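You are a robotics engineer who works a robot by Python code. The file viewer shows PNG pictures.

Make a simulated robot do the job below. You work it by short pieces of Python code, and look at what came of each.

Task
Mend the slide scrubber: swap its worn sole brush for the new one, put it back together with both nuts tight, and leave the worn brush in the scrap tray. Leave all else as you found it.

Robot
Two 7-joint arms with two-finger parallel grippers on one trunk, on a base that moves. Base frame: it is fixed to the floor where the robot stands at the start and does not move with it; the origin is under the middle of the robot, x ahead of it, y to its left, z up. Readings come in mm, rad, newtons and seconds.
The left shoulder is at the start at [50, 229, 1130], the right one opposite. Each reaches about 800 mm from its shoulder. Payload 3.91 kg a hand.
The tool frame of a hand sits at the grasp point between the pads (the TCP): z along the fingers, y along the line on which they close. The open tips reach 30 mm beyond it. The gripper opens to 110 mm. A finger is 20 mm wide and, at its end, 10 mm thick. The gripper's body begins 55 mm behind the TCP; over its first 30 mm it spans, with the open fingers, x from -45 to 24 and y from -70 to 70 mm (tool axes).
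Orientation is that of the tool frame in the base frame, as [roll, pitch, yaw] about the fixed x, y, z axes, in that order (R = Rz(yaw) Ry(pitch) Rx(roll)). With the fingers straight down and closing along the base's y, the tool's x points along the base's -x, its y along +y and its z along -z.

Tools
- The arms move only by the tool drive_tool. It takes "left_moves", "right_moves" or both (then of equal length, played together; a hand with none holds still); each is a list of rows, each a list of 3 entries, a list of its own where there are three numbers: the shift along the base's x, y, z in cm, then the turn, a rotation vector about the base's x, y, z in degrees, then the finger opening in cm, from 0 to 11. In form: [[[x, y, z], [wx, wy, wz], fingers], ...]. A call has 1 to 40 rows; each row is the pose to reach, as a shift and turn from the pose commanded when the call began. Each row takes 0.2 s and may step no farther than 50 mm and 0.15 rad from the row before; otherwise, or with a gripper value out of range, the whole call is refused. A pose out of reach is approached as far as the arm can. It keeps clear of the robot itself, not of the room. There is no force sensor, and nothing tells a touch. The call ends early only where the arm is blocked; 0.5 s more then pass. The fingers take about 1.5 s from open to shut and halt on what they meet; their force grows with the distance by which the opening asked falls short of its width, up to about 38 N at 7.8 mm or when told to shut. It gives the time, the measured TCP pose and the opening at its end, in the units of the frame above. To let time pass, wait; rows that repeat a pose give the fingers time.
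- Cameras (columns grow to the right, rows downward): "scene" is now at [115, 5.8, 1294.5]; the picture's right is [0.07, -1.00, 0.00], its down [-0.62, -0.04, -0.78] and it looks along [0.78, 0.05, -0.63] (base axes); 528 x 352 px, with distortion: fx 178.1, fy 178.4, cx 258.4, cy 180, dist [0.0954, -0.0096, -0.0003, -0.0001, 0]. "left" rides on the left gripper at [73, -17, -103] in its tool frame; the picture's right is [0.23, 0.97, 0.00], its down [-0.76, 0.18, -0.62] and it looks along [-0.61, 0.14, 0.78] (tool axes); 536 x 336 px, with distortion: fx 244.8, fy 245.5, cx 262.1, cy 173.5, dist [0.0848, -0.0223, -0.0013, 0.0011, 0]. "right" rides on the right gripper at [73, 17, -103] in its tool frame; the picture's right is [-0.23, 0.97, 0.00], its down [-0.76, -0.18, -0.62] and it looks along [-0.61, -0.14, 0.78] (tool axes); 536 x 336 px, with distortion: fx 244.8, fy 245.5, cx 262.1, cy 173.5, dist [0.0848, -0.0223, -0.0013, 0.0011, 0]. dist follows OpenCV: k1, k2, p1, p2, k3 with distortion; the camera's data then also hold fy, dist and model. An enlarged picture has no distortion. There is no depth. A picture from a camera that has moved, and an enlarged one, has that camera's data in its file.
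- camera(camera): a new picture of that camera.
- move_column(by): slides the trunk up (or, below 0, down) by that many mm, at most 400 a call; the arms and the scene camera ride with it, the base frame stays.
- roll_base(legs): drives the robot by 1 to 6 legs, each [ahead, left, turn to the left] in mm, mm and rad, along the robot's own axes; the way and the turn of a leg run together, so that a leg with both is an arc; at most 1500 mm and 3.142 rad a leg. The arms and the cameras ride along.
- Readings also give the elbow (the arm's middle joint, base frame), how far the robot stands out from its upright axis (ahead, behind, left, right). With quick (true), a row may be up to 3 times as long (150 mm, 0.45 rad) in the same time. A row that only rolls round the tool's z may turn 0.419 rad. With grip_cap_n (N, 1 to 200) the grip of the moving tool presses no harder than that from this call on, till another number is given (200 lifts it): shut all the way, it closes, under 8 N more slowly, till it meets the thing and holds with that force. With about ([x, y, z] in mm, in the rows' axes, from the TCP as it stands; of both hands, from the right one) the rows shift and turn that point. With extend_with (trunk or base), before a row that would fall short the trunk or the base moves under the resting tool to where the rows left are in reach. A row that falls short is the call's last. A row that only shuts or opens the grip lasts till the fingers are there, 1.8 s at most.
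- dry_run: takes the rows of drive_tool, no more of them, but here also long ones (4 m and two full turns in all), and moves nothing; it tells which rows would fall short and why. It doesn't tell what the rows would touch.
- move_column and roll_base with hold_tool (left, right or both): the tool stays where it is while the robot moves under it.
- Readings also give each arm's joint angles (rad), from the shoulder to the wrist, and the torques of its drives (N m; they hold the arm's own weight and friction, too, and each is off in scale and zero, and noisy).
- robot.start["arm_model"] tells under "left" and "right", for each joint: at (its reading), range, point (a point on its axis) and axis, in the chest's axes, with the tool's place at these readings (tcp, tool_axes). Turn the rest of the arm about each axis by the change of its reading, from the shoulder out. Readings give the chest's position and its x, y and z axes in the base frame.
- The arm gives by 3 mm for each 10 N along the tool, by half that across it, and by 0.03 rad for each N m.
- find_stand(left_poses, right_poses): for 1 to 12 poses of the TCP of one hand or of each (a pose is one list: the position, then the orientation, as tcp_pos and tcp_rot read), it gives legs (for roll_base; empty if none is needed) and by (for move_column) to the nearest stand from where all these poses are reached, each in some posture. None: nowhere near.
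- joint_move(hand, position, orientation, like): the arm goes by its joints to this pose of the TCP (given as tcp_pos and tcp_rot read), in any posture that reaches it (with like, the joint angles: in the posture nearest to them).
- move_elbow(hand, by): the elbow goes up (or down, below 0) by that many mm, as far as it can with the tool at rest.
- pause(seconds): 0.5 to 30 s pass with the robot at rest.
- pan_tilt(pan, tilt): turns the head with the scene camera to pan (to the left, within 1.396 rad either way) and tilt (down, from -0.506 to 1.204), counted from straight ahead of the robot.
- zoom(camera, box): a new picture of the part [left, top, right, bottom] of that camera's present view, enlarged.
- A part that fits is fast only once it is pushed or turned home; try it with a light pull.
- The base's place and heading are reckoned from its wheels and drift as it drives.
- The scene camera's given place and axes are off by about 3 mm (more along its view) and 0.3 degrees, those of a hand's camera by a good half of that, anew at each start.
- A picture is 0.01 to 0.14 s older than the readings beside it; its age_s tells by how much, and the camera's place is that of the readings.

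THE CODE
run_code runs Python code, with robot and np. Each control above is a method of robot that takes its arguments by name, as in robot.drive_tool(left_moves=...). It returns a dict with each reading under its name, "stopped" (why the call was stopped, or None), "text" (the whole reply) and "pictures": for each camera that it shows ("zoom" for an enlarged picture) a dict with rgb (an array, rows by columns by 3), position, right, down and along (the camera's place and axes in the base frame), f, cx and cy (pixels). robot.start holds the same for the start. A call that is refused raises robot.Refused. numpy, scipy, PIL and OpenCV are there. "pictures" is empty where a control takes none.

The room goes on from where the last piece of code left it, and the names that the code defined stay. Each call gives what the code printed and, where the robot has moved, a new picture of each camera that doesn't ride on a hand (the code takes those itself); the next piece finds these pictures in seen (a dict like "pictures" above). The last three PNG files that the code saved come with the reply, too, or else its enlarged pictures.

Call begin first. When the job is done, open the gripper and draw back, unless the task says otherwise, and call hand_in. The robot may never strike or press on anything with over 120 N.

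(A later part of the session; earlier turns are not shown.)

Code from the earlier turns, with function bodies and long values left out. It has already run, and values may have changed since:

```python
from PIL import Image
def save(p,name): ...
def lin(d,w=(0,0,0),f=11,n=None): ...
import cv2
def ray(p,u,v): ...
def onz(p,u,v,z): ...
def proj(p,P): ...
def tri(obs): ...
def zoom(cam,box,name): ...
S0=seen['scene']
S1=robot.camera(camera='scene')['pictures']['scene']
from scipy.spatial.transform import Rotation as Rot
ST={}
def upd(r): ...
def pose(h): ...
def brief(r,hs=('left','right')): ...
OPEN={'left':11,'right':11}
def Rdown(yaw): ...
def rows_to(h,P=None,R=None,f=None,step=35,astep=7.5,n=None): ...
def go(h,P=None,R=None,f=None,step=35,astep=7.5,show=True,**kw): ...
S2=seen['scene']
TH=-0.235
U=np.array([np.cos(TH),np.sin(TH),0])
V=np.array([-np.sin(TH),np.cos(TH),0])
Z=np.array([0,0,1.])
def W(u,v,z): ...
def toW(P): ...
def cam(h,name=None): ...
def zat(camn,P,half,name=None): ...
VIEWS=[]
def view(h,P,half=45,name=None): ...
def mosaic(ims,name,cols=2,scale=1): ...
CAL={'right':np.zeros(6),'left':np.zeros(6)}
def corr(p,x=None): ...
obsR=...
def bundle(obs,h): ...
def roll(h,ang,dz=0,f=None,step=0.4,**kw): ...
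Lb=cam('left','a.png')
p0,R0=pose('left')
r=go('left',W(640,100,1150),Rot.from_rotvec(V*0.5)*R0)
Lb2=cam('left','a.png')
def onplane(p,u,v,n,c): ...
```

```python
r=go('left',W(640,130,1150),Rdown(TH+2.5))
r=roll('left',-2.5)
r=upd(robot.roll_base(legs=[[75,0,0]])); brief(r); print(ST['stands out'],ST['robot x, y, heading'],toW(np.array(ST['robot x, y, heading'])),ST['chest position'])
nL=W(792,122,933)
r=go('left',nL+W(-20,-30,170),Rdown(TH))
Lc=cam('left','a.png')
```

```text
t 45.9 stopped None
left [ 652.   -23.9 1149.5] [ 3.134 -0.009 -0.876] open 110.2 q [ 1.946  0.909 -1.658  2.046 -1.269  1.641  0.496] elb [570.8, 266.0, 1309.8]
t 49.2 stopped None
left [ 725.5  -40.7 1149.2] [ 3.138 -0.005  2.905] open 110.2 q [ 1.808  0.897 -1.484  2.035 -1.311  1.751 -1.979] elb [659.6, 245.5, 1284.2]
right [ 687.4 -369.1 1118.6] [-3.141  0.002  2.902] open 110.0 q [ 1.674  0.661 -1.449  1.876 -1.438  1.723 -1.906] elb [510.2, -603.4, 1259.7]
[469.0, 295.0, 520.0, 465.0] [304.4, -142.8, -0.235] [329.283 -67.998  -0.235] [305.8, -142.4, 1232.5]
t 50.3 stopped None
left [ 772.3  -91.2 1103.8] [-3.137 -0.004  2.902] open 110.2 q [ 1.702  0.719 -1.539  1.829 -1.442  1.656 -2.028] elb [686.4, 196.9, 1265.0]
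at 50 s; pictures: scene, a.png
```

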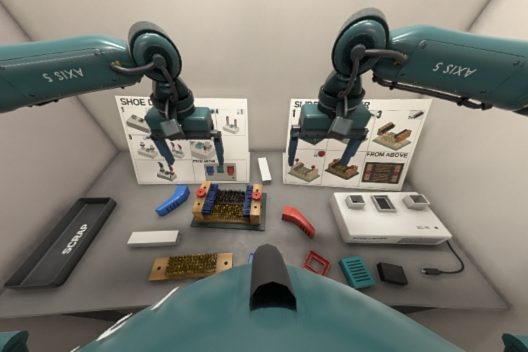

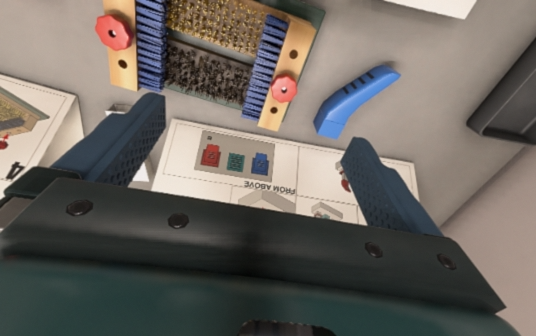

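```python
from scipy.ndimage import map_coordinates, gaussian_filter
def projN(p,P):
    q=np.asarray(P,float)-np.array(p['position'])
    z=q@np.array(p['along']);x=q@np.array(p['right'])/z;y=q@np.array(p['down'])/z
    if p.get('dist') is not None:
        k1,k2,p1,p2,k3=p['dist'];r2=x*x+y*y;s=1+k1*r2+k2*r2*r2+k3*r2**3
        x,y=x*s+2*p1*x*y+p2*(r2+2*x*x),y*s+p1*(r2+2*y*y)+2*p2*x*y
        x=np.where(r2>3,1e3,x)
    x=np.where(z>0,x,1e3)
    return p['cx']+p['f']*x,p['cy']+p.get('fy',p['f'])*y
def ortho(p,u0,u1,v0,v1,z,s=4,grid=None):
    # picture: up = +u, left = +v
    p=corr(p)
    us=u1-np.arange(int((u1-u0)*s))/s; vs_=v1-np.arange(int((v1-v0)*s))/s
    P=us[:,None,None]*U+vs_[None,:,None]*V+z*Z
    x,y=projN(p,P)
    im=cv2.remap(np.ascontiguousarray(p['rgb']),x.astype(np.float32),y.astype(np.float32),cv2.INTER_CUBIC)
    if grid:
        ov=im.copy()
        for u in range(int(np.ceil(u0/grid)*grid),int(u1),grid):
            yy=int(round((u1-u)*s));cv2.line(ov,(0,yy),(im.shape[1],yy),(0,255,255),1)
        for v in range(int(np.ceil(v0/grid)*grid),int(v1),grid):
            xx=int(round((v1-v)*s));cv2.line(ov,(xx,0),(xx,im.shape[0]),(0,255,255),1)
        im=cv2.addWeighted(ov,0.35,im,0.65,0)
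        for u in range(int(np.ceil(u0/grid)*grid),int(u1),grid):
            cv2.putText(im,str(u),(2,int(round((u1-u)*s))-2),cv2.FONT_HERSHEY_SIMPLEX,0.38,(255,255,0),1)
        for v in range(int(np.ceil(v0/grid)*grid),int(v1),grid):
            cv2.putText(im,str(v),(int(round((v1-v)*s))+2,10),cv2.FONT_HERSHEY_SIMPLEX,0.38,(255,255,0),1)
    return im
vl=[]
r=go('left',nL+W(0,0,80),Rdown(TH-0.5),show=False); vl.append(view('left',nL,75))
for k in range(3):
    r=roll('left',1.45); vl.append(view('left',nL,75))
brief(r,('left',))
r=roll('left',-3.85)
for d in [(0,0,45),(30,70,90),(30,-70,90),(20,0,190)]:
    r=go('left',nL+W(*d),Rdown(TH)); vl.append(view('left',nL,75 if d[2]<150 else 45))
mosaic(vl[:4],'a.png');mosaic(vl[4:],'b.png')
```

```text
t 55.7 stopped None
left [ 798.5  -65.5 1012.5] [3.138 0.005 0.477] open 110.2 q [ 1.482  0.777 -1.56   1.778 -1.641  1.529  1.712] elb [682.3, 213.5, 1216.1]
t 58.9 stopped None
left [796.8 -66.3 979.8] [ 3.14  -0.001  2.909] open 110.2 q [ 1.492  0.763 -1.662  1.768 -1.656  1.44  -2.129] elb [683.8, 211.6, 1211.0]
t 60.1 stopped None
left [ 844.8   -4.1 1022.3] [-3.14  -0.002  2.9  ] open 110.2 q [ 1.557  0.874 -1.611  1.642 -1.58   1.52  -2.382] elb [668.6, 239.6, 1225.4]
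t 61.6 stopped None
left [ 812.7 -141.8 1021.6] [ 3.141 -0.001  2.911] open 110.2 q [ 1.573  0.531 -1.623  1.585 -1.569  1.522 -2.086] elb [712.0, 142.1, 1229.7]
t 62.8 stopped None
left [ 817.3  -69.5 1124.2] [-3.141 -0.001  2.911] open 110.2 q [ 1.73   0.724 -1.52   1.662 -1.435  1.714 -2.19 ] elb [686.4, 198.9, 1270.1]
at 63 s; pictures: scene, a.png, b.png
```

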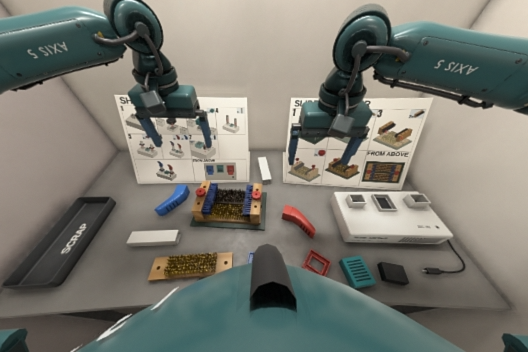

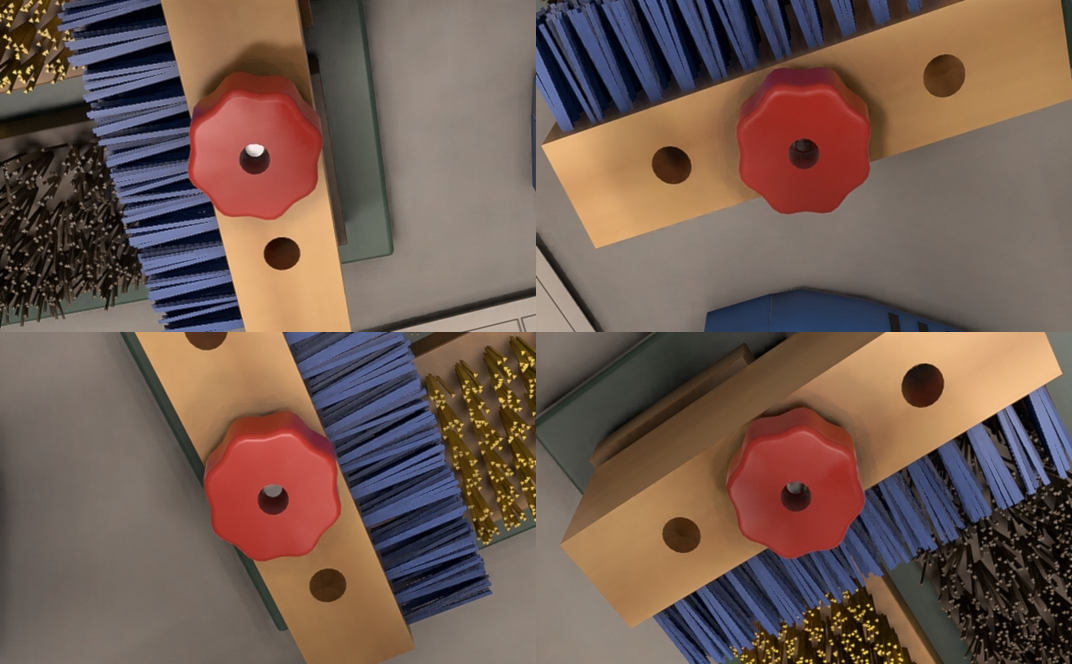

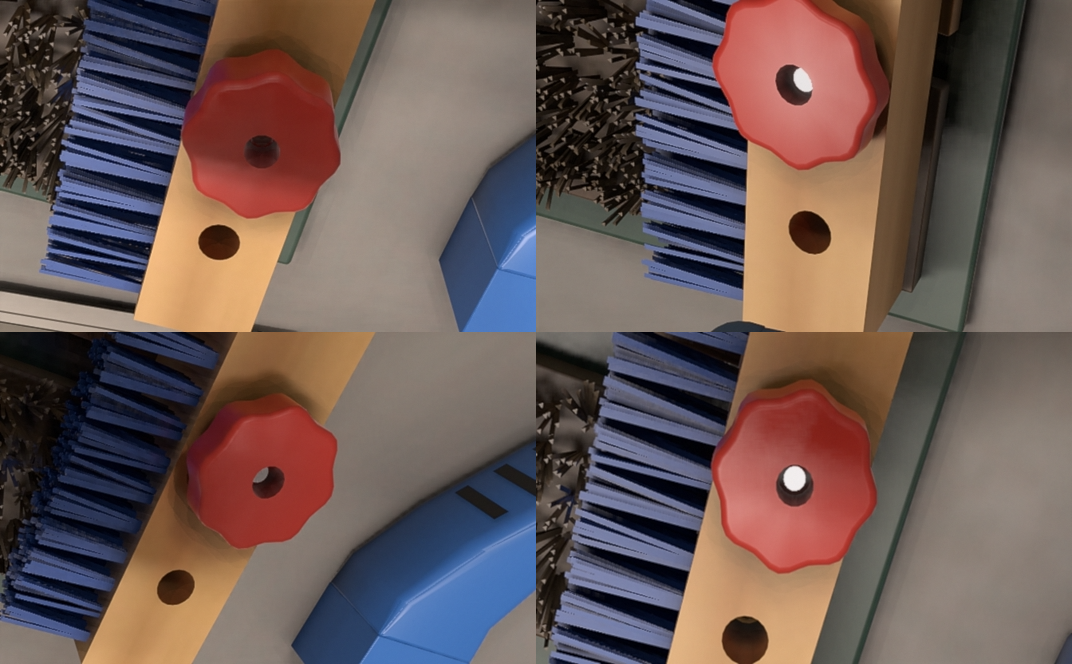

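```python
obsL={'nL':[(vl[0],254.5,158.5),(vl[1],268,153.5),(vl[2],273.5,167),(vl[3],259.5,164),(vl[4],261.5,151.5),(vl[5],258,84.5),(vl[6],268,150),(vl[7],259,153.5)],
'hLb':[(vl[0],282,253.5),(vl[1],135.5,164.5),(vl[3],387,53.5),(vl[4],219,242),(vl[5],274,232.5),(vl[6],175.5,255),(vl[7],209,307.5)],
'hLf':[(vl[1],408,76),(vl[2],327.5,253),(vl[3],145,203)],
'blkLbi':[(vl[1],7,145),(vl[4],135,318)],
'blkLbo':[(vl[1],60,248),(vl[3],526,42)],
'blkLfo':[(vl[3],26,210)][:0]+[(vl[3],26,210)],
}
obsL.pop('blkLfo');obsL.pop('blkLbo')
x,PL=bundle(obsL,'left');CAL['left']=x
print(toW(onz(corr(vl[1]),60,248,PL['hLb'][2])),toW(onz(corr(vl[1]),7,145,PL['hLb'][2])),toW(onz(corr(vl[3]),26,210,PL['hLb'][2])),toW(onz(corr(vl[3]),96,295,PL['hLb'][2])))
r=go('left',W(690,40,1130),Rdown(TH))
def full(h):
    p=cam(h);p['tcp']=pose(h);p['hand']=h;return p
F1=full('left'); save(F1,'a.png')
q=view('left',W(785,35,890),120,'b.png')
Image.fromarray(ortho(q,700,870,-120,180,915,3.5,20)).save('c.png')
```

```text
cal [-1.167  1.54  -0.029] [0.77  3.663 3.271] sd [0.497 0.466 1.797] [2.027 2.182 1.989] rms 0.9572226126055485
nL [790.574 121.096 932.504] [0.15  0.145 1.853]
hLb [823.74  118.661 913.025] [0.214 0.193 1.89 ]
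hLf [757.786 123.606 913.451] [0.304 0.279 1.994]
blkLbi [849.23  103.116 912.884] [0.92  0.327 2.35 ]
[851.397 130.61  913.025] [849.046 102.965 913.025] [733.239 139.621 913.025] [730.72  111.831 913.025]
t 64.2 stopped None
left [ 680.9 -122.4 1128.9] [3.14  0.001 2.902] open 110.2 q [ 1.752  0.648 -1.475  2.077 -1.346  1.681 -1.7  ] elb [691.1, 177.6, 1282.4]
at 64 s; pictures: scene, a.png, b.png, c.png
```

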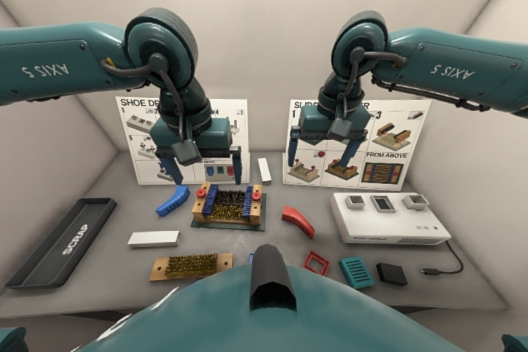

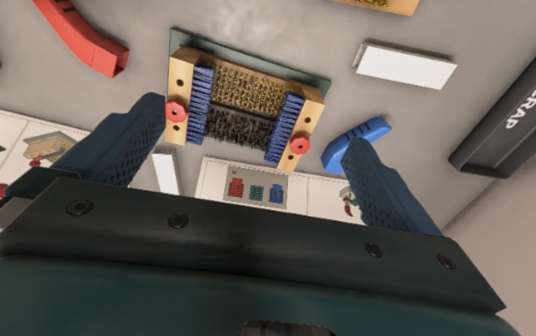

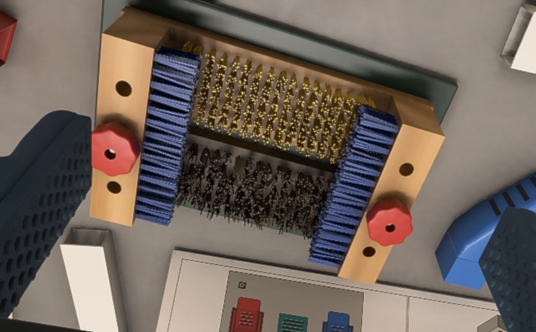

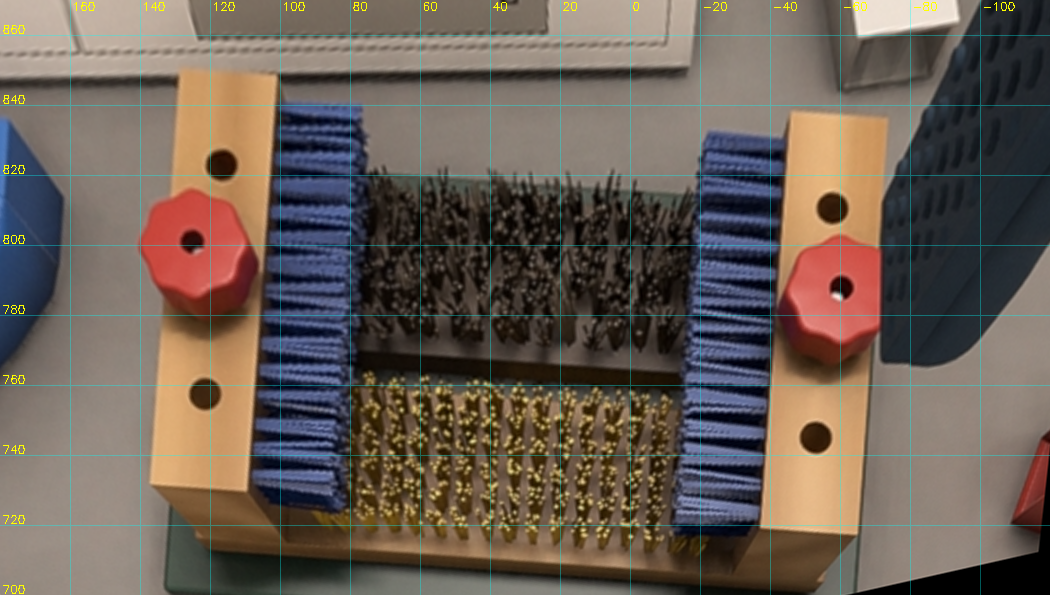

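```python
S3=seen['scene']
z3=zoom('scene',[0,150,300,310],'x.png')
Image.fromarray(ortho(S3,500,1000,-350,600,845,1.1,50)).save('a.png')
r=go('left',W(640,90,1180),Rot.from_rotvec(V*0.35)*Rdown(TH))
F2=full('left'); save(F2,'b.png')
Image.fromarray(ortho(F2,500,1000,-350,600,845,1.1,50)).save('c.png')
```

```text
t 65.3 stopped None
left [ 643.   -60.8 1182.4] [ 3.141 -0.351  2.906] open 110.2 q [ 1.812  0.777 -1.408  2.025 -0.913  1.871 -1.761] elb [676.5, 215.0, 1288.9]
at 65 s; pictures: scene, a.png, b.png, c.png
```

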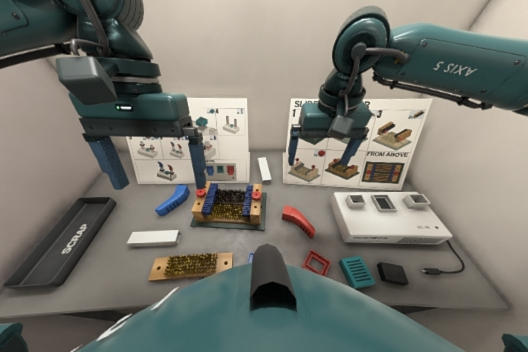

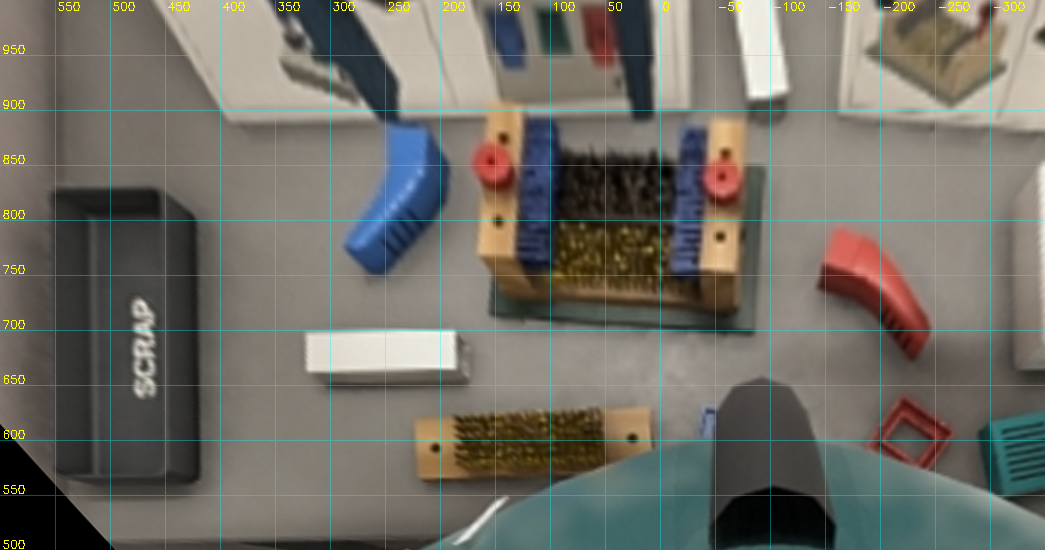

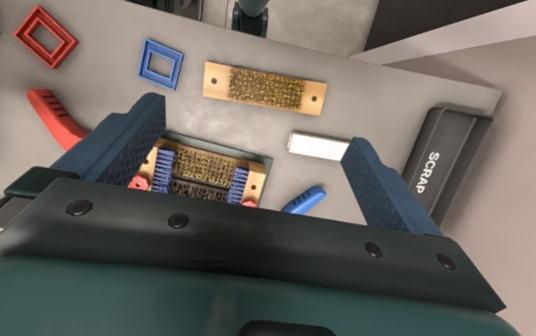

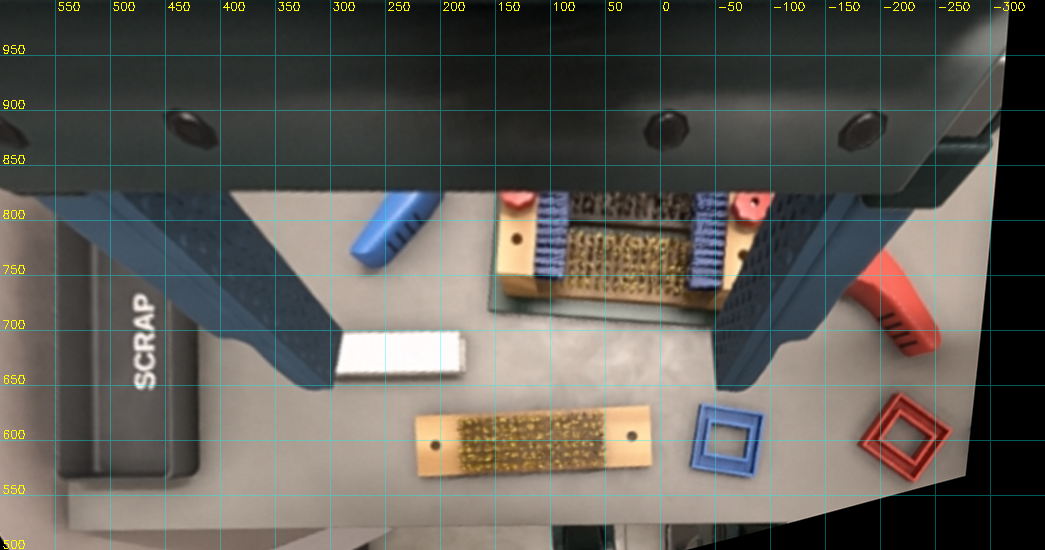

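```python
nLw=toW(PL['nL'])
ims=[ortho(vl[i],nLw[0]-25,nLw[0]+25,nLw[1]-25,nLw[1]+25,nLw[2],8,10) for i in (7,0,2,5)]
mosaic(ims,'a.png')
def redmask(im):
    f=im.astype(float);return (f[...,0]>1.75*f[...,1])&(f[...,0]>60)&(f[...,2]>0.72*f[...,1])
def lobes(p,c,z,show=None):
    # radial outline of the red nut about c (W coords) on plane z; returns phase (W angle of a lobe), using the half far from the camera
    p=corr(p); ang=np.radians(np.arange(0,360,2.));rr=np.arange(9,22,0.05)
    P=W(c[0],c[1],z)+rr[None,:,None]*(np.cos(ang)[:,None,None]*U+np.sin(ang)[:,None,None]*V)
    x,y=projN(p,P)
    im=cv2.remap(np.ascontiguousarray(p['rgb']),x.astype(np.float32),y.astype(np.float32),cv2.INTER_LINEAR)
    m=redmask(im); R=9+m.sum(1)*0.05
    cd=toW(np.array(p['position']))[:2]-np.array(c[:2]); a0=np.arctan2(cd[1],cd[0])
    k=np.cos(ang-a0)<-0.05
    A=np.c_[np.ones(k.sum()),np.cos(ang[k]),np.sin(ang[k]),np.cos(8*ang[k]),np.sin(8*ang[k])]
    s=np.linalg.lstsq(A,R[k],rcond=None)[0]
    return dict(r=s[0],dc=s[1:3],amp=np.hypot(s[3],s[4]),phase=np.degrees(np.arctan2(s[4],s[3])/8),res=np.std(A@s-R[k]))
for i in range(8): print(lobes(vl[i],nLw,nLw[2]-0.7))
```

```text
{'r': np.float64(14.300601712612234), 'dc': array([ 0.415, -1.035]), 'amp': np.float64(0.610708623889737), 'phase': np.float64(-0.3214986697664711), 'res': np.float64(0.17159064700147586)}
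{'r': np.float64(14.365362614742688), 'dc': array([ 0.104, -0.599]), 'amp': np.float64(0.6234066818692809), 'phase': np.float64(0.9774993808053636), 'res': np.float64(0.06426677800957367)}
{'r': np.float64(14.365737761400931), 'dc': array([-0.441,  0.127]), 'amp': np.float64(0.6031095297936234), 'phase': np.float64(2.013042191809825), 'res': np.float64(0.16255546312705071)}
{'r': np.float64(14.049499938979281), 'dc': array([0.502, 0.37 ]), 'amp': np.float64(0.571473411208746), 'phase': np.float64(1.4989810764273164), 'res': np.float64(0.1731682104317132)}
{'r': np.float64(14.208586861147245), 'dc': array([-0.014,  0.047]), 'amp': np.float64(0.6517288387346861), 'phase': np.float64(1.874240229264789), 'res': np.float64(0.0468336922411001)}
{'r': np.float64(14.381844574054162), 'dc': array([-0.061,  0.029]), 'amp': np.float64(0.6645760285664597), 'phase': np.float64(1.6242257488488967), 'res': np.float64(0.09841499263489036)}
{'r': np.float64(14.449348836790755), 'dc': array([-0.574, -0.557]), 'amp': np.float64(0.63087493203459), 'phase': np.float64(2.686822389106743), 'res': np.float64(0.10104627023182115)}
{'r': np.float64(11.840499878059072), 'dc': array([2.782, 2.447]), 'amp': np.float64(0.45575719544772253), 'phase': np.float64(7.496071055149749), 'res': np.float64(0.8253999275032545)}
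at 65 s; pictures: a.png
```

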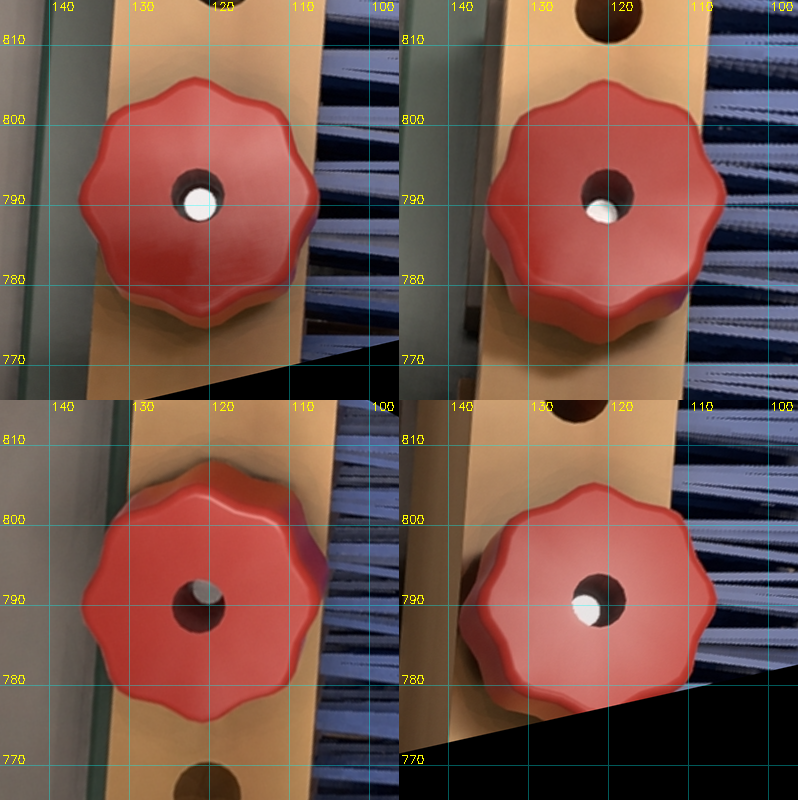

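```python
P,e=tri([(S0,241,118),(S1,270,95),(S2,266,90),(S3,247,98)]);print(toW(P),e)
P,e=tri([(S0,244,178),(S1,270,157),(S2,266,168),(S3,250,184)]);print(toW(P),e)
def goto(h,P,R=None,f=None,tol=0.35,it=3,step=35,**kw):
    r=go(h,P,R,f,step=step,show=False,**kw)
    for i in range(it):
        p,Rm=pose(h)
        if np.linalg.norm(p-P)<tol and (R is None or (R*Rm.inv()).magnitude()<0.004): break
        r=go(h,P,R,f,show=False)
    p,Rm=pose(h)
    print(h,'at',toW(p),'err',toW(p-P),'rot err',None if R is None else (Rm*R.inv()).as_rotvec(),'open',ST[h+'_opening'],'q7',ST[h+'_joint angles'][6])
    for l in r['text'].split('\n'):
        if any(w in l for w in('reach','block','short','bump','stopp')): print('  !!',l)
    return r
yawL=TH+np.radians(1.6-22.5)
r=goto('left',W(nLw[0],nLw[1],1000),Rdown(yawL),f=5)
r=goto('left',W(nLw[0],nLw[1],948),Rdown(yawL),f=5,step=15)
q=view('left',PL['nL'],110,'a.png')
z=zoom('scene',[170,150,290,240],'b.png')
```

```text
[1085.139  -22.666 1091.561] [array([-0.1,  0.1]), array([0.9, 0.1]), array([-0.6, -0.4]), array([-0.4,  0.1])]
[894.785 -26.885 844.729] [array([ 1.6, -0.2]), array([-0.1,  0.3]), array([-0.5,  0. ]), array([-1.4, -0.4])]
left at [790.652 121.024 999.4  ] err [ 0.078 -0.072 -0.6  ] rot err [ 0.002 -0.009  0.001] open 50.0 q7 -2.489
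left at [790.612 119.472 947.5  ] err [ 0.038 -1.624 -0.5  ] rot err [ 0.005 -0.007 -0.004] open 50.0 q7 -2.494
at 72 s; pictures: scene, a.png, b.png
```

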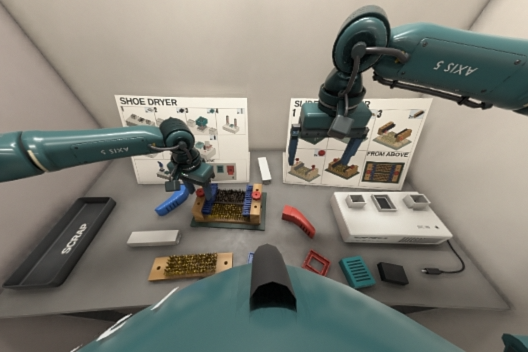

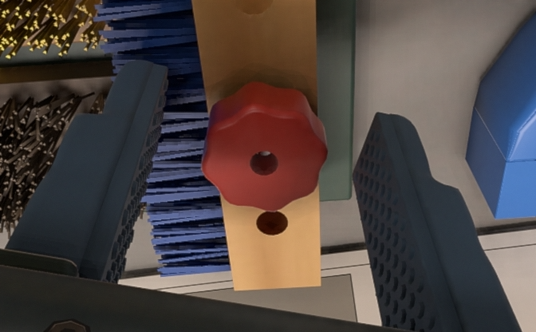

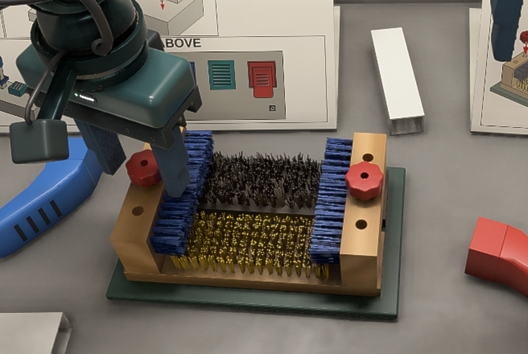

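```python
CMD={h:pose(h) for h in('left','right')}
def drive(h,rows,**kw):
    r=upd(robot.drive_tool(**{h+'_moves':rows},**kw))
    p,R=CMD[h]; l=rows[-1]
    CMD[h]=(p+np.array(l[0])*10,Rot.from_rotvec(np.radians(l[1]))*R); OPEN[h]=l[2]
    bad=[l for l in r['text'].split('\n') if any(w in l for w in('reach','block','short','bump','stopp'))]
    if bad or r['stopped']:
        print('  !!',r['stopped'],bad); CMD[h]=pose(h)
    return r
def dev(h):
    p,R=pose(h);c,Rc=CMD[h]; return toW(p-c),toW((R*Rc.inv()).as_rotvec())*1000
def rel(h,d=(0,0,0),w=(0,0,0),f=None,n=1,hold=0,**kw):
    # d in W mm, w rotvec in W rad
    if f is None: f=OPEN[h]
    D=W(*d)/10;Wv=np.degrees(W(*w))
    rows=[[[float(x) for x in D*(i+1)/n],[float(x) for x in Wv*(i+1)/n],float(f)] for i in range(n)]
    return drive(h,rows+[rows[-1]]*hold,**kw)
for d in [(0,0,0),(0,0,0),(0,1,0),(0,1,0),(0,0,0),(0,-1,0),(1,0,0),(-1,0,0),(0,0,1),(0,0,-1)]:
    r=rel('left',d); print(d,toW(pose('left')[0]),*dev('left'),np.array(ST['left_joint angles']),ST['chest position'])
```

```text
(0, 0, 0) [790.635 119.375 947.8  ] [ 0.023 -0.097  0.3  ] [-1.721  3.878  1.995] [ 1.428  0.756 -1.674  1.754 -1.717  1.395 -2.494] [305.4, -142.8, 1230.4]
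(0, 0, 0) [790.709 119.496 947.9  ] [0.097 0.023 0.4  ] [-1.721  3.878  1.995] [ 1.428  0.756 -1.674  1.754 -1.717  1.395 -2.494] [305.4, -142.8, 1230.4]
(0, 1, 0) [788.945 122.569 949.1  ] [-1.667  2.097  1.6  ] [-1.721  3.878  1.995] [ 1.428  0.759 -1.674  1.754 -1.717  1.395 -2.496] [305.4, -142.8, 1230.4]
(0, 1, 0) [789.374 124.214 947.6  ] [-1.238  2.742  0.1  ] [-1.721  3.878  1.995] [ 1.428  0.761 -1.674  1.754 -1.717  1.395 -2.498] [305.4, -142.8, 1230.4]
(0, 0, 0) [789.397 124.117 947.6  ] [-1.215  2.645  0.1  ] [-1.721  3.878  1.995] [ 1.428  0.761 -1.674  1.754 -1.717  1.395 -2.498] [305.4, -142.8, 1230.4]
(0, -1, 0) [790.626 123.28  948.2  ] [0.014 2.808 0.7  ] [-1.721  3.878  1.995] [ 1.428  0.757 -1.674  1.751 -1.716  1.395 -2.499] [305.4, -142.8, 1230.4]
(1, 0, 0) [790.404 122.919 947.1  ] [-1.208  2.446 -0.4  ] [-1.721  3.878  1.995] [ 1.428  0.756 -1.674  1.747 -1.716  1.395 -2.501] [305.4, -142.8, 1230.4]
(-1, 0, 0) [789.264 122.954 948.   ] [-1.348  2.482  0.5  ] [-1.146  2.586  0.996] [ 1.428  0.757 -1.674  1.752 -1.717  1.395 -2.498] [305.4, -142.8, 1230.4]
(0, 0, 1) [790.178 122.145 948.7  ] [-0.434  1.672  0.2  ] [-1.508  1.651  2.995] [ 1.429  0.759 -1.672  1.752 -1.716  1.396 -2.498] [305.4, -142.8, 1230.4]
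(0, 0, -1) [789.303 121.935 949.3  ] [-1.309  1.463  1.8  ] [-1.508  1.651  2.995] [ 1.428  0.759 -1.674  1.752 -1.717  1.395 -2.498] [305.4, -142.8, 1230.4]
at 76 s; pictures: scene
```

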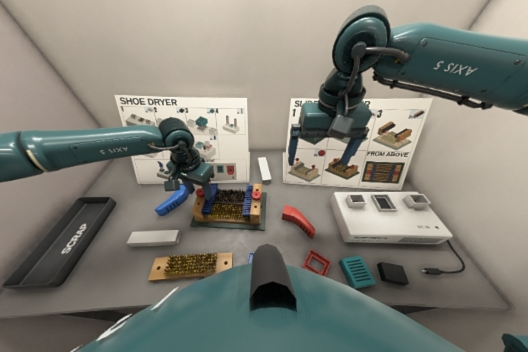

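```python
p,R=CMD['left']; CMD['left']=(p+W(-0.9,2.0,0.6),Rot.from_rotvec(W(-0.0012,0.002,0.0015))*R)
# nominal mounts
MOUNT={}
for h in('left','right'):
    vv=[v for v in VIEWS if v['hand']==h]
    MOUNT[h]=np.mean([v['tcp'][1].inv().apply(np.array(v['position'])-v['tcp'][0]) for v in vv],0)
    print(h,MOUNT[h],np.std([v['tcp'][1].inv().apply(np.array(v['position'])-v['tcp'][0]) for v in vv],0))
def circfit(p,c,z,r,w=1.5,it=3,sign=0):
    p=corr(p); c=np.array(c[:2],float)
    g=gaussian_filter(p['rgb'].astype(float),(0.8,0.8,0))
    ang=np.radians(np.arange(0,360,5.))
    for k in range(it):
        rr=np.arange(r-w,r+w,0.04)
        P=W(c[0],c[1],z)+rr[None,:,None]*(np.cos(ang)[:,None,None]*U+np.sin(ang)[:,None,None]*V)
        x,y=projN(p,P)
        prof=np.stack([map_coordinates(g[...,j],[y,x],order=1,mode='nearest') for j in range(3)],-1)
        d=np.gradient(np.log(prof+12),axis=1)
        m=np.linalg.norm(d,axis=2) if sign==0 else sign*d.sum(2)
        m=gaussian_filter(m,(0,2))
        R=rr[m.argmax(1)]
        pts=c+R[:,None]*np.c_[np.cos(ang),np.sin(ang)]
        best=None;rng=np.random.default_rng(0)
        for t in range(200):
            i=rng.choice(len(pts),3,replace=False);A=np.c_[2*pts[i]-2*c,np.ones(3)];b=((pts[i]-c)**2).sum(1)
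            if abs(np.linalg.det(A))<1: continue
            s=np.linalg.solve(A,b);cc=c+s[:2];rad=np.sqrt(max(s[2]+s[:2]@s[:2],0))
            if abs(rad-r)>0.12*r: continue
            inl=np.abs(np.linalg.norm(pts-cc,axis=1)-rad)<0.12
            if best is None or inl.sum()>best.sum(): best=inl
        if best is None: return None
        A=np.c_[2*pts[best]-2*c,np.ones(best.sum())];s=np.linalg.lstsq(A,((pts[best]-c)**2).sum(1),rcond=None)[0]
        rad=np.sqrt(s[2]+s[:2]@s[:2]);c=c+s[:2];w=max(w*0.6,0.6)
    return c,rad,best.mean()
def intool(q,Pw):
    tp,R=q['tcp'];return R.inv().apply(W(*Pw)-tp)
def cmove(h,P=None,R=None,f=None,step=35,astep=7.5,hold=0,**kw):
    p0,R0=CMD[h]
    d=np.zeros(3) if P is None else (np.array(P,float)-p0)/10
    w=np.zeros(3) if R is None else np.degrees((R*R0.inv()).as_rotvec())
    if f is None: f=OPEN[h]
    n=int(max(1,np.ceil(np.linalg.norm(d)*10/step),np.ceil(np.linalg.norm(w)/astep)))
    rows=[[[float(x) for x in d*(i+1)/n],[float(x) for x in w*(i+1)/n],float(f)] for i in range(n)]
    return drive(h,rows+[rows[-1]]*hold,**kw)
def croll(h,ang,dz=0,f=None,step=0.4,**kw):
    n=int(np.ceil(abs(ang)/step))
    return rel(h,(0,0,dz),(0,0,ang),f,n,**kw)
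cmove('left',W(nLw[0],nLw[1],948),Rdown(yawL))
ring=[]
for k in range(4):
    q=view('left',PL['nL'],50); ring.append(q)
    zz=q['tcp'][0][2]-15.5
    c,rad,fr=circfit(q,nLw,zz,3.3,w=2.2)
    print(c,rad,fr,'tool',intool(q,[c[0],c[1],zz]),*dev('left'))
    if k<3: croll('left',np.pi/2)
mosaic(ring,'a.png')
```

```text
left [  73.108  -16.659 -103.112] [1.107 0.489 0.58 ]
right [  73.064   17.041 -103.762] [0.982 1.    0.916]
[790.274 120.637] 3.3232547457157193 0.875 tool [ 0.858 -0.397 15.496] [ 0.583 -0.465 -0.7  ] [ 4.51  -3.865 -0.813]
[789.373 120.566] 3.292610237370107 0.8888888888888888 tool [ 0.31   0.148 15.499] [-0.992 -0.328  0.4  ] [ 2.236 -2.556  1.568]
[790.845 122.16 ] 3.2514342641196228 1.0 tool [ 0.916 -2.191 15.505] [-1.432 -0.639  0.5  ] [-0.878 -3.947 -2.225]
[790.504 120.652] 3.350403812184419 0.8194444444444444 tool [ 0.055  0.96  15.504] [-1.038 -0.134  0.1  ] [-1.28  -3.357  0.977]
at 81 s; pictures: scene, a.png
```

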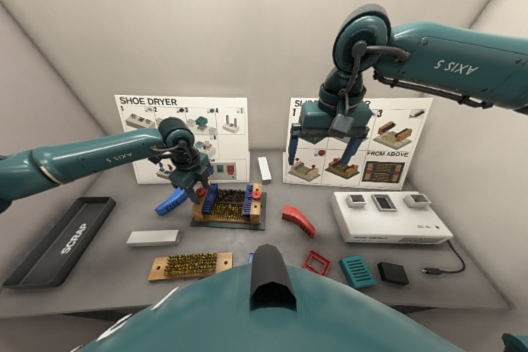

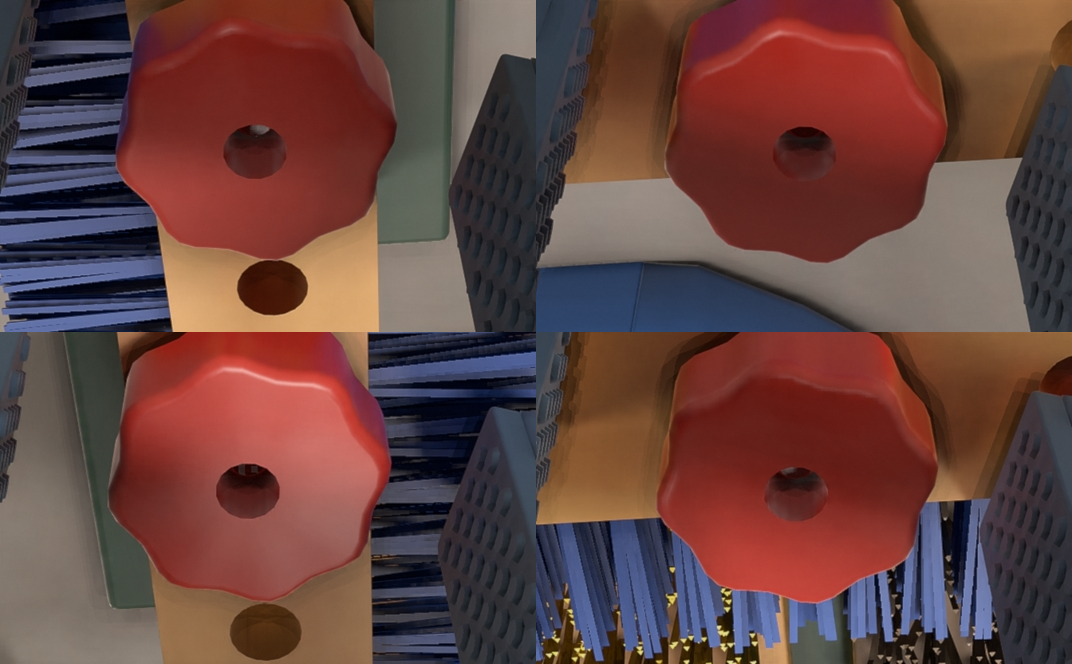

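```python
MR={}
for h in('left','right'):
    vv=[v for v in VIEWS if v['hand']==h]
    print(h,np.array([v['tcp'][1].inv().apply(v['along']) for v in vv])[:5])
# zoom pictures may have their own axes; use full pictures for the mount
Fl=full('left');Fr=full('right')
for F in (Fl,Fr,F1,F2):
    print([F['tcp'][1].inv().apply(F[k]) for k in('right','down','along')],F['tcp'][1].inv().apply(F['position']-F['tcp'][0]))
print({k:v for k,v in ring[-1].items() if k!='rgb'})
print({k:v for k,v in Fl.items() if k!='rgb'})
for q in ring:
    c,rad,fr=circfit(q,nLw,932.5,3.3,w=2.2);print(c,rad,toW(q['position']),q['cx'],q['cy'],q['f'])
```

```text
left [[-0.605  0.141  0.783]
 [-0.606  0.14   0.783]
 [-0.606  0.142  0.782]
 [-0.606  0.141  0.783]
 [-0.607  0.141  0.782]]
right [[-0.607 -0.141  0.782]
 [-0.607 -0.142  0.782]
 [-0.606 -0.142  0.783]
 [-0.607 -0.142  0.782]
 [-0.607 -0.141  0.782]]
[array([0.228, 0.974, 0.001]), array([-0.763,  0.18 , -0.621]), array([-0.605,  0.141,  0.784])] [  73.422  -17.285 -103.463]
[array([-0.227,  0.974,  0.   ]), array([-0.761, -0.177, -0.624]), array([-0.608, -0.142,  0.781])] [  73.26    17.093 -105.157]
[array([0.227, 0.974, 0.001]), array([-0.761,  0.178, -0.624]), array([-0.608,  0.141,  0.781])] [  73.427  -16.562 -103.8  ]
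[array([ 0.226,  0.974, -0.   ]), array([-0.761,  0.176, -0.625]), array([-0.608,  0.141,  0.781])] [  73.344  -17.036 -101.585]
{'position': array([ 822.8,    4.4, 1051.5]), 'right': array([ 0.933, -0.36 ,  0.002]), 'down': array([-0.283, -0.73 ,  0.622]), 'along': array([-0.222, -0.581, -0.783]), 'f': 1316.9, 'cx': 258.2, 'cy': 307.1, 'age_s': 0.048, 'tcp': (array([796. , -66.2, 948.1]), Rotation.from_matrix(array([[ 0.564,  0.826,  0.003],
                            [ 0.826, -0.564, -0.002],
                            [ 0.   ,  0.004, -1.   ]]))), 'hand': 'left'}
{'position': array([ 822.8,    4.4, 1051.5]), 'right': array([ 0.933, -0.36 ,  0.002]), 'down': array([-0.283, -0.73 ,  0.622]), 'along': array([-0.222, -0.581, -0.783]), 'f': 244.8, 'cx': 262.1, 'cy': 173.5, 'fy': 245.5, 'dist': array([ 0.085, -0.022, -0.001,  0.001,  0.   ]), 'model': 'radial', 'age_s': 0.048, 'tcp': (array([796. , -66.2, 948.1]), Rotation.from_matrix(array([[ 0.564,  0.826,  0.003],
                            [ 0.826, -0.564, -0.002],
                            [ 0.   ,  0.004, -1.   ]]))), 'hand': 'left'}
[789.837 120.704] 3.3069367728988723 [ 715.239  130.217 1050.5  ] 263.4 301.9 1316.9
[789.407 120.804] 3.306377906310528 [ 778.612   47.192 1050.6  ] 284.6 312.5 1316.9
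[790.542 122.205] 3.2681020933863754 [ 862.437  112.813 1050.7  ] 252.5 322.9 1316.9
[790.5   120.591] 3.3535819299371763 [ 799.16   195.862 1051.5  ] 258.2 307.1 1316.9
at 81 s; pictures: none, as the robot has not moved
```

```python
MP={'left':np.array([73,-17,-103.]),'right':np.array([73,17,-103.])}
for h in('left','right'):
    vv=[v for v in VIEWS if v['hand']==h]
    Ms=[v['tcp'][1].inv()*Rot.from_matrix(np.c_[v['right'],v['down'],v['along']]) for v in vv]
    MR[h]=Rot.concatenate(Ms).mean(); print(h,MR[h].as_matrix().T, np.std([(m*MR[h].inv()).as_rotvec() for m in Ms],0)*1000)
def fuse(p,h,usecmd=True):
    tp,R=pose(h) if 'tcp' not in p else p['tcp']
    Rc=Rot.from_matrix(np.c_[p['right'],p['down'],p['along']])*MR[h].inv()
    Rf=Rot.concatenate([R,Rc]).mean()
    pc=np.array(p['position'])-Rf.apply(MP[h])
    p['read']=((tp+pc)/2,Rf)
    p['cmd']=CMD[h]
    p['tcp']=((tp+pc+CMD[h][0])/3 if usecmd else (tp+pc)/2,Rf); p['hand']=h; p['fused']=True
    return p
def corr(p,x=None,tool=False):
    if 'tcp' not in p: return p
    h=p['hand']
    if x is None: x=CAL[h]
    tp,R=p['tcp'] if not tool else (np.zeros(3),Rot.identity())
    q=dict(p); M=(R*Rot.from_rotvec(x[3:])*MR[h]).as_matrix()
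    q['position']=tp+R.apply(MP[h]+x[:3]); q['right'],q['down'],q['along']=M.T
    q.pop('tcp'); return q
for v in VIEWS: fuse(v,v['hand'],False)
def view(h,P,half=45,name=None,usecmd=True):
    q=zat(h,P,half,name); fuse(q,h,usecmd); VIEWS.append(q); return q
def full(h,usecmd=True): return fuse(cam(h),h,usecmd)
def intool(q,Pw):
    tp,R=q['tcp'];return R.inv().apply(W(*Pw)-tp)
for q in ring:
    zz=q['tcp'][0][2]-15.5
    c,rad,fr=circfit(q,nLw,zz,3.3,w=2.2);print(c,rad,intool(q,[*c,zz]),toW(q['tcp'][0]))
    obsL['nL'].append((q,*proj(corr(q),W(*c,zz))))
x,PL=bundle(obsL,'left')
x2,PR=bundle(obsR,'right')
```

```text
left [[ 0.227  0.974  0.   ]
 [-0.762  0.178 -0.623]
 [-0.607  0.142  0.782]] [1.303 1.014 1.311]
right [[-0.227  0.974  0.   ]
 [-0.762 -0.178 -0.623]
 [-0.607 -0.142  0.782]] [0.859 0.581 0.98 ]
[790.641 120.735] 3.3129002822305362 [-0.018  0.125 15.501] [790.521 120.554 947.519]
[789.816 120.262] 3.3039574652926955 [ 0.797 -0.893 15.498] [789.236 121.276 948.125]
[790.451 120.996] 3.280878075905927 [ 1.677  0.133 15.507] [788.873 121.745 947.949]
[790.59  120.398] 3.3409201243517983 [-0.433  1.304 15.503] [789.478 121.268 948.289]
cal [-0.721  0.925  0.307] [-0.575  2.279  0.065] sd [0.464 0.332 1.793] [1.517 2.001 1.976] rms 0.7972842906320641
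nL [790.616 120.69  931.557] [0.105 0.104 1.83 ]
hLb [824.098 118.417 912.037] [0.215 0.192 1.879]
hLf [757.912 123.184 912.089] [0.304 0.28  1.978]
blkLbi [849.61  102.972 912.119] [0.919 0.324 2.338]
cal [ 1.14  -0.839 -0.245] [ 1.58  -0.642  2.441] sd [0.468 0.443 1.785] [1.987 2.147 1.784] rms 0.924886465662182
nR [778.061 -54.749 933.763] [0.135 0.136 1.834]
hRb [810.915 -57.181 914.879] [0.168 0.159 1.858]
hRf [744.975 -52.748 914.86 ] [0.242 0.216 1.925]
plateBR [849.954 -91.262 850.402] [0.611 0.422 2.243]
at 81 s; pictures: none, as the robot has not moved
```

```python
CAL['left']=x;CAL['right']=x2
p,R=CMD['left']; CMD['left']=(p+W(-1.0,0.2,0),Rot.from_rotvec(W(0.001,-0.0025,0))*R)
nLw=toW(PL['nL'])
croll('left',-1.5*np.pi)
cmove('left',W(nLw[0],nLw[1],947.5),Rdown(yawL))
def nutpos(h,c0,z,half=50,name=None,w=2.2):
    q=view(h,W(c0[0],c0[1],z),half,name)
    res=circfit(q,c0,z,3.3,w=w)
    if res is None: print('no fit'); return q,None
    c,rad,fr=res
    print('nut',c,'r %.2f fr %.2f'%(rad,fr),'tool',intool(q,[*c,z]),'hand',toW(q['tcp'][0]))
    return q,c
q,c=nutpos('left',nLw,nLw[2])
ref=zoom('scene',[185,170,275,240],'a.png')
rel('left',f=0); print(ST['left_opening'],*dev('left'))
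q,c=nutpos('left',nLw,nLw[2])
print(ST['left_joint torques'])
rel('left',w=(0,0,np.radians(15)),n=3); print(ST['left_opening'],*dev('left'),ST['left_joint torques'])
z=zoom('scene',[185,170,275,240],'b.png')
q=view('left',PL['nL'],110,'c.png')
```

```text
nut [791.207 120.804] r 3.33 fr 0.85 tool [ 0.623 -0.092 16.001] hand [791.792 120.729 947.559]
26.9 [ 2.015 -0.632  0.6  ] [-3.494 -1.875 -1.823]
nut [791.27  120.882] r 3.35 fr 0.79 tool [ 0.577  0.104 16.001] hand [791.742 120.643 947.559]
[12.13, 0.9, 6.02, 0.45, -0.02, 0.19, -0.03]
26.9 [ 2.015 -0.632  0.6  ] [-3.883 -2.614 -0.624] [11.94, 1.48, 6.47, 0.6, -0.1, 0.13, 0.13]
at 86 s; pictures: scene, a.png, b.png, c.png
```

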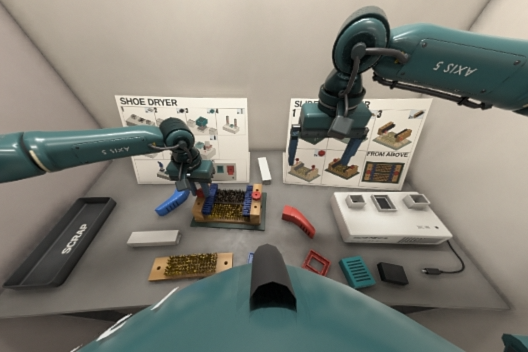

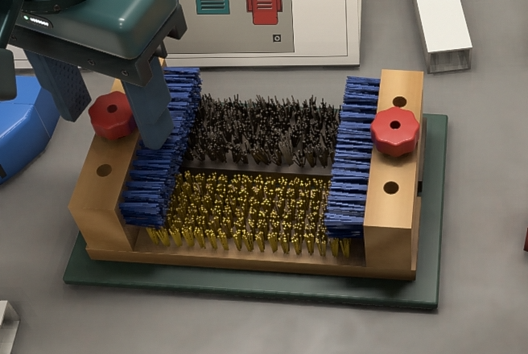

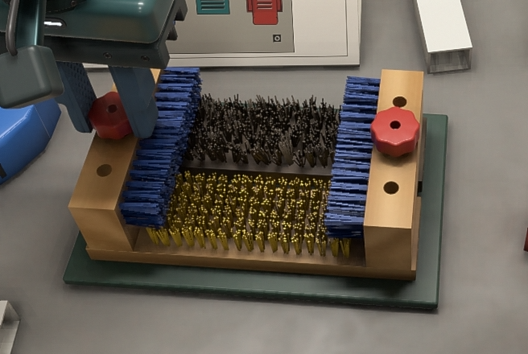

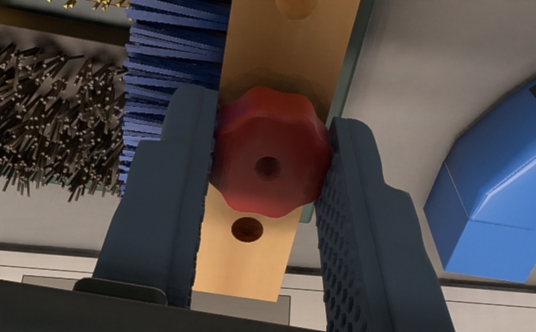

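```python
for k in range(3):
    croll('left',np.radians(85),dz=0.4,step=0.3); print(ST['left_opening'],*dev('left'),ST['left_joint torques'],ST['left_joint angles'][6])
turnL=270
q1=view('left',PL['nL'],50)
rel('left',f=5)
q2=view('left',PL['nL'],50)
croll('left',-1.5*np.pi)
q3,c=nutpos('left',nLw,nLw[2])
q4=view('left',PL['nL'],110)
mosaic([q1,q2,q3,q4],'a.png')
z=zoom('scene',[185,170,275,240],'b.png')
```

```text
26.9 [ 1.728 -0.289  0.4  ] [ 0.111 -4.699 -0.965] [11.95, 1.33, 6.05, 0.93, 0.02, 0.07, -0.09] -0.761
26.9 [ 1.292 -0.188 -0.6  ] [4.273 1.911 4.502] [13.95, 1.33, 7.87, 0.24, -0.55, -0.13, 0.0] 0.723
26.9 [ 1.556 -0.433 -0.8  ] [-0.237  5.004  2.973] [14.7, 2.24, 7.4, 2.01, -0.12, 0.33, -0.02] 2.187
nut [790.78  120.756] r 3.33 fr 0.93 tool [-0.084  0.266 17.233] hand [790.539 120.667 948.79 ]
at 95 s; pictures: scene, a.png, b.png
```

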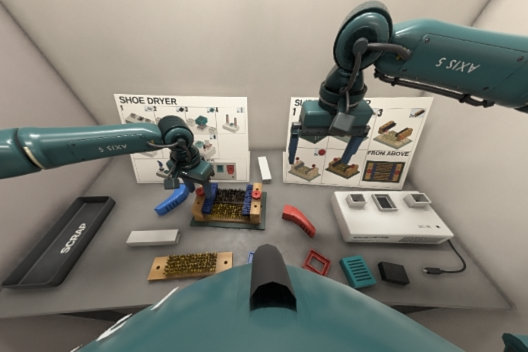

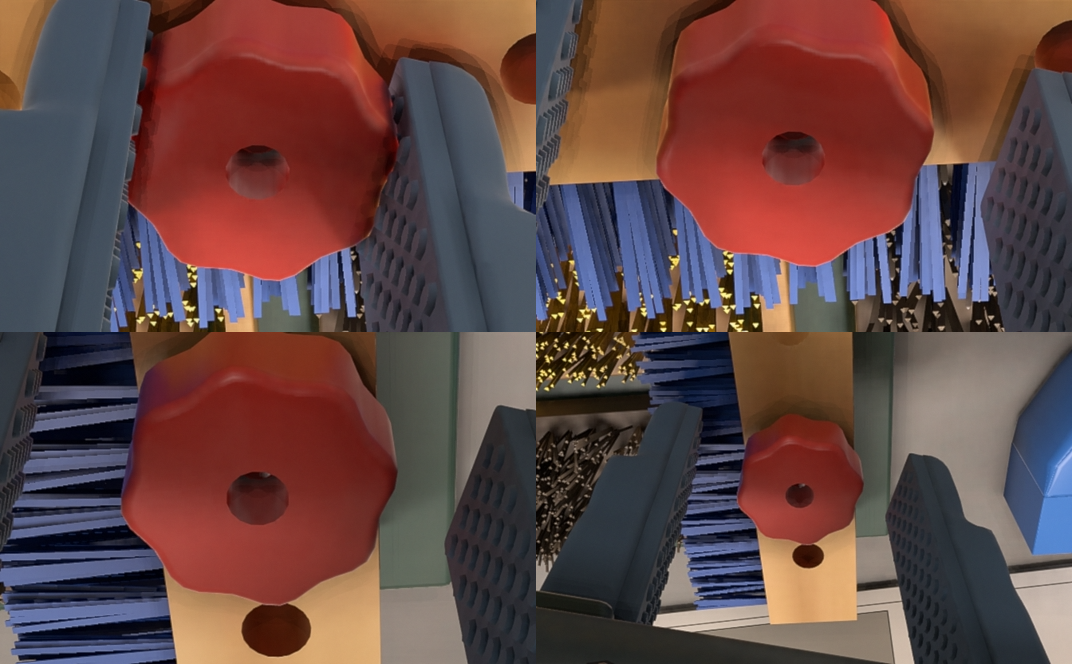

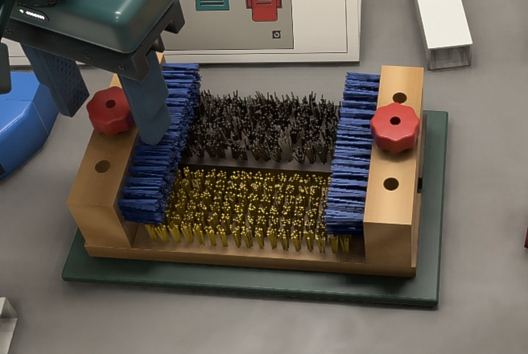

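```python
def nutz(q,n,hb,z0=None):
    # n: W of nut top centre when tight; hb: W of rear hole. returns the rise
    c,rad,fr=circfit(q,hb,hb[2],4.0,w=2.2)
    off=c-hb[:2]
    if z0 is None: z0=n[2]
    c2,rad2,fr2=circfit(q,n[:2]+off,z0,3.3,w=2.2)
    o=toW(corr(q)['position']); d=np.array([*c2,z0])-o
    t=((n[:2]+off-o[:2])@d[:2])/(d[:2]@d[:2]); Pp=o+t*d
    return Pp[2]-n[2],off,(Pp[:2]-n[:2]-off),(round(rad,2),round(fr,2),round(rad2,2),round(fr2,2))
hLb=toW(PL['hLb']);hLf=toW(PL['hLf'])
print(nutz(ring[0],nLw,hLb));print(nutz(vl[4],nLw,hLb));print(nutz(q4,nLw,hLb));print(nutz(q3,nLw,hLb))
def stroke(h,ang,dz,cap=None):
    rel(h,f=0); o=ST[h+'_opening']
    croll(h,ang,dz=dz,step=0.3); print('open',o,ST[h+'_opening'],*dev(h),ST[h+'_joint torques'])
stroke('left',1.5*np.pi,1.5); turnL+=270
rel('left',f=5); croll('left',-1.5*np.pi)
q=view('left',W(*nLw)+W(12,0,-3),65,'a.png'); print(nutz(q,nLw,hLb,nLw[2]+3))
```

```text
(np.float64(0.1705606009844587), array([-0.339, -0.239]), array([0.026, 0.186]), (np.float64(4.51), np.float64(0.57), np.float64(3.32), np.float64(0.89)))
(np.float64(0.12717044839644132), array([0.045, 0.256]), array([-0.01 ,  0.043]), (np.float64(4.5), np.float64(0.96), np.float64(3.28), np.float64(0.68)))
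(np.float64(0.9167746069872464), array([-0.477, -0.108]), array([0.034, 0.212]), (np.float64(4.37), np.float64(0.75), np.float64(3.23), np.float64(0.92)))
(np.float64(0.8235292764783253), array([-0.362,  0.027]), array([0.02 , 0.123]), (np.float64(4.53), np.float64(0.53), np.float64(3.33), np.float64(0.93)))
open 26.9 26.9 [1.662 0.415 0.   ] [-3.759  4.195  5.971] [10.68, 1.82, 5.45, 1.95, 0.39, 0.59, 0.01]
(np.float64(1.4593830656073123), array([0.611, 0.373]), array([0.025, 0.164]), (np.float64(4.5), np.float64(0.47), np.float64(3.28), np.float64(0.96)))
at 103 s; pictures: scene, a.png
```

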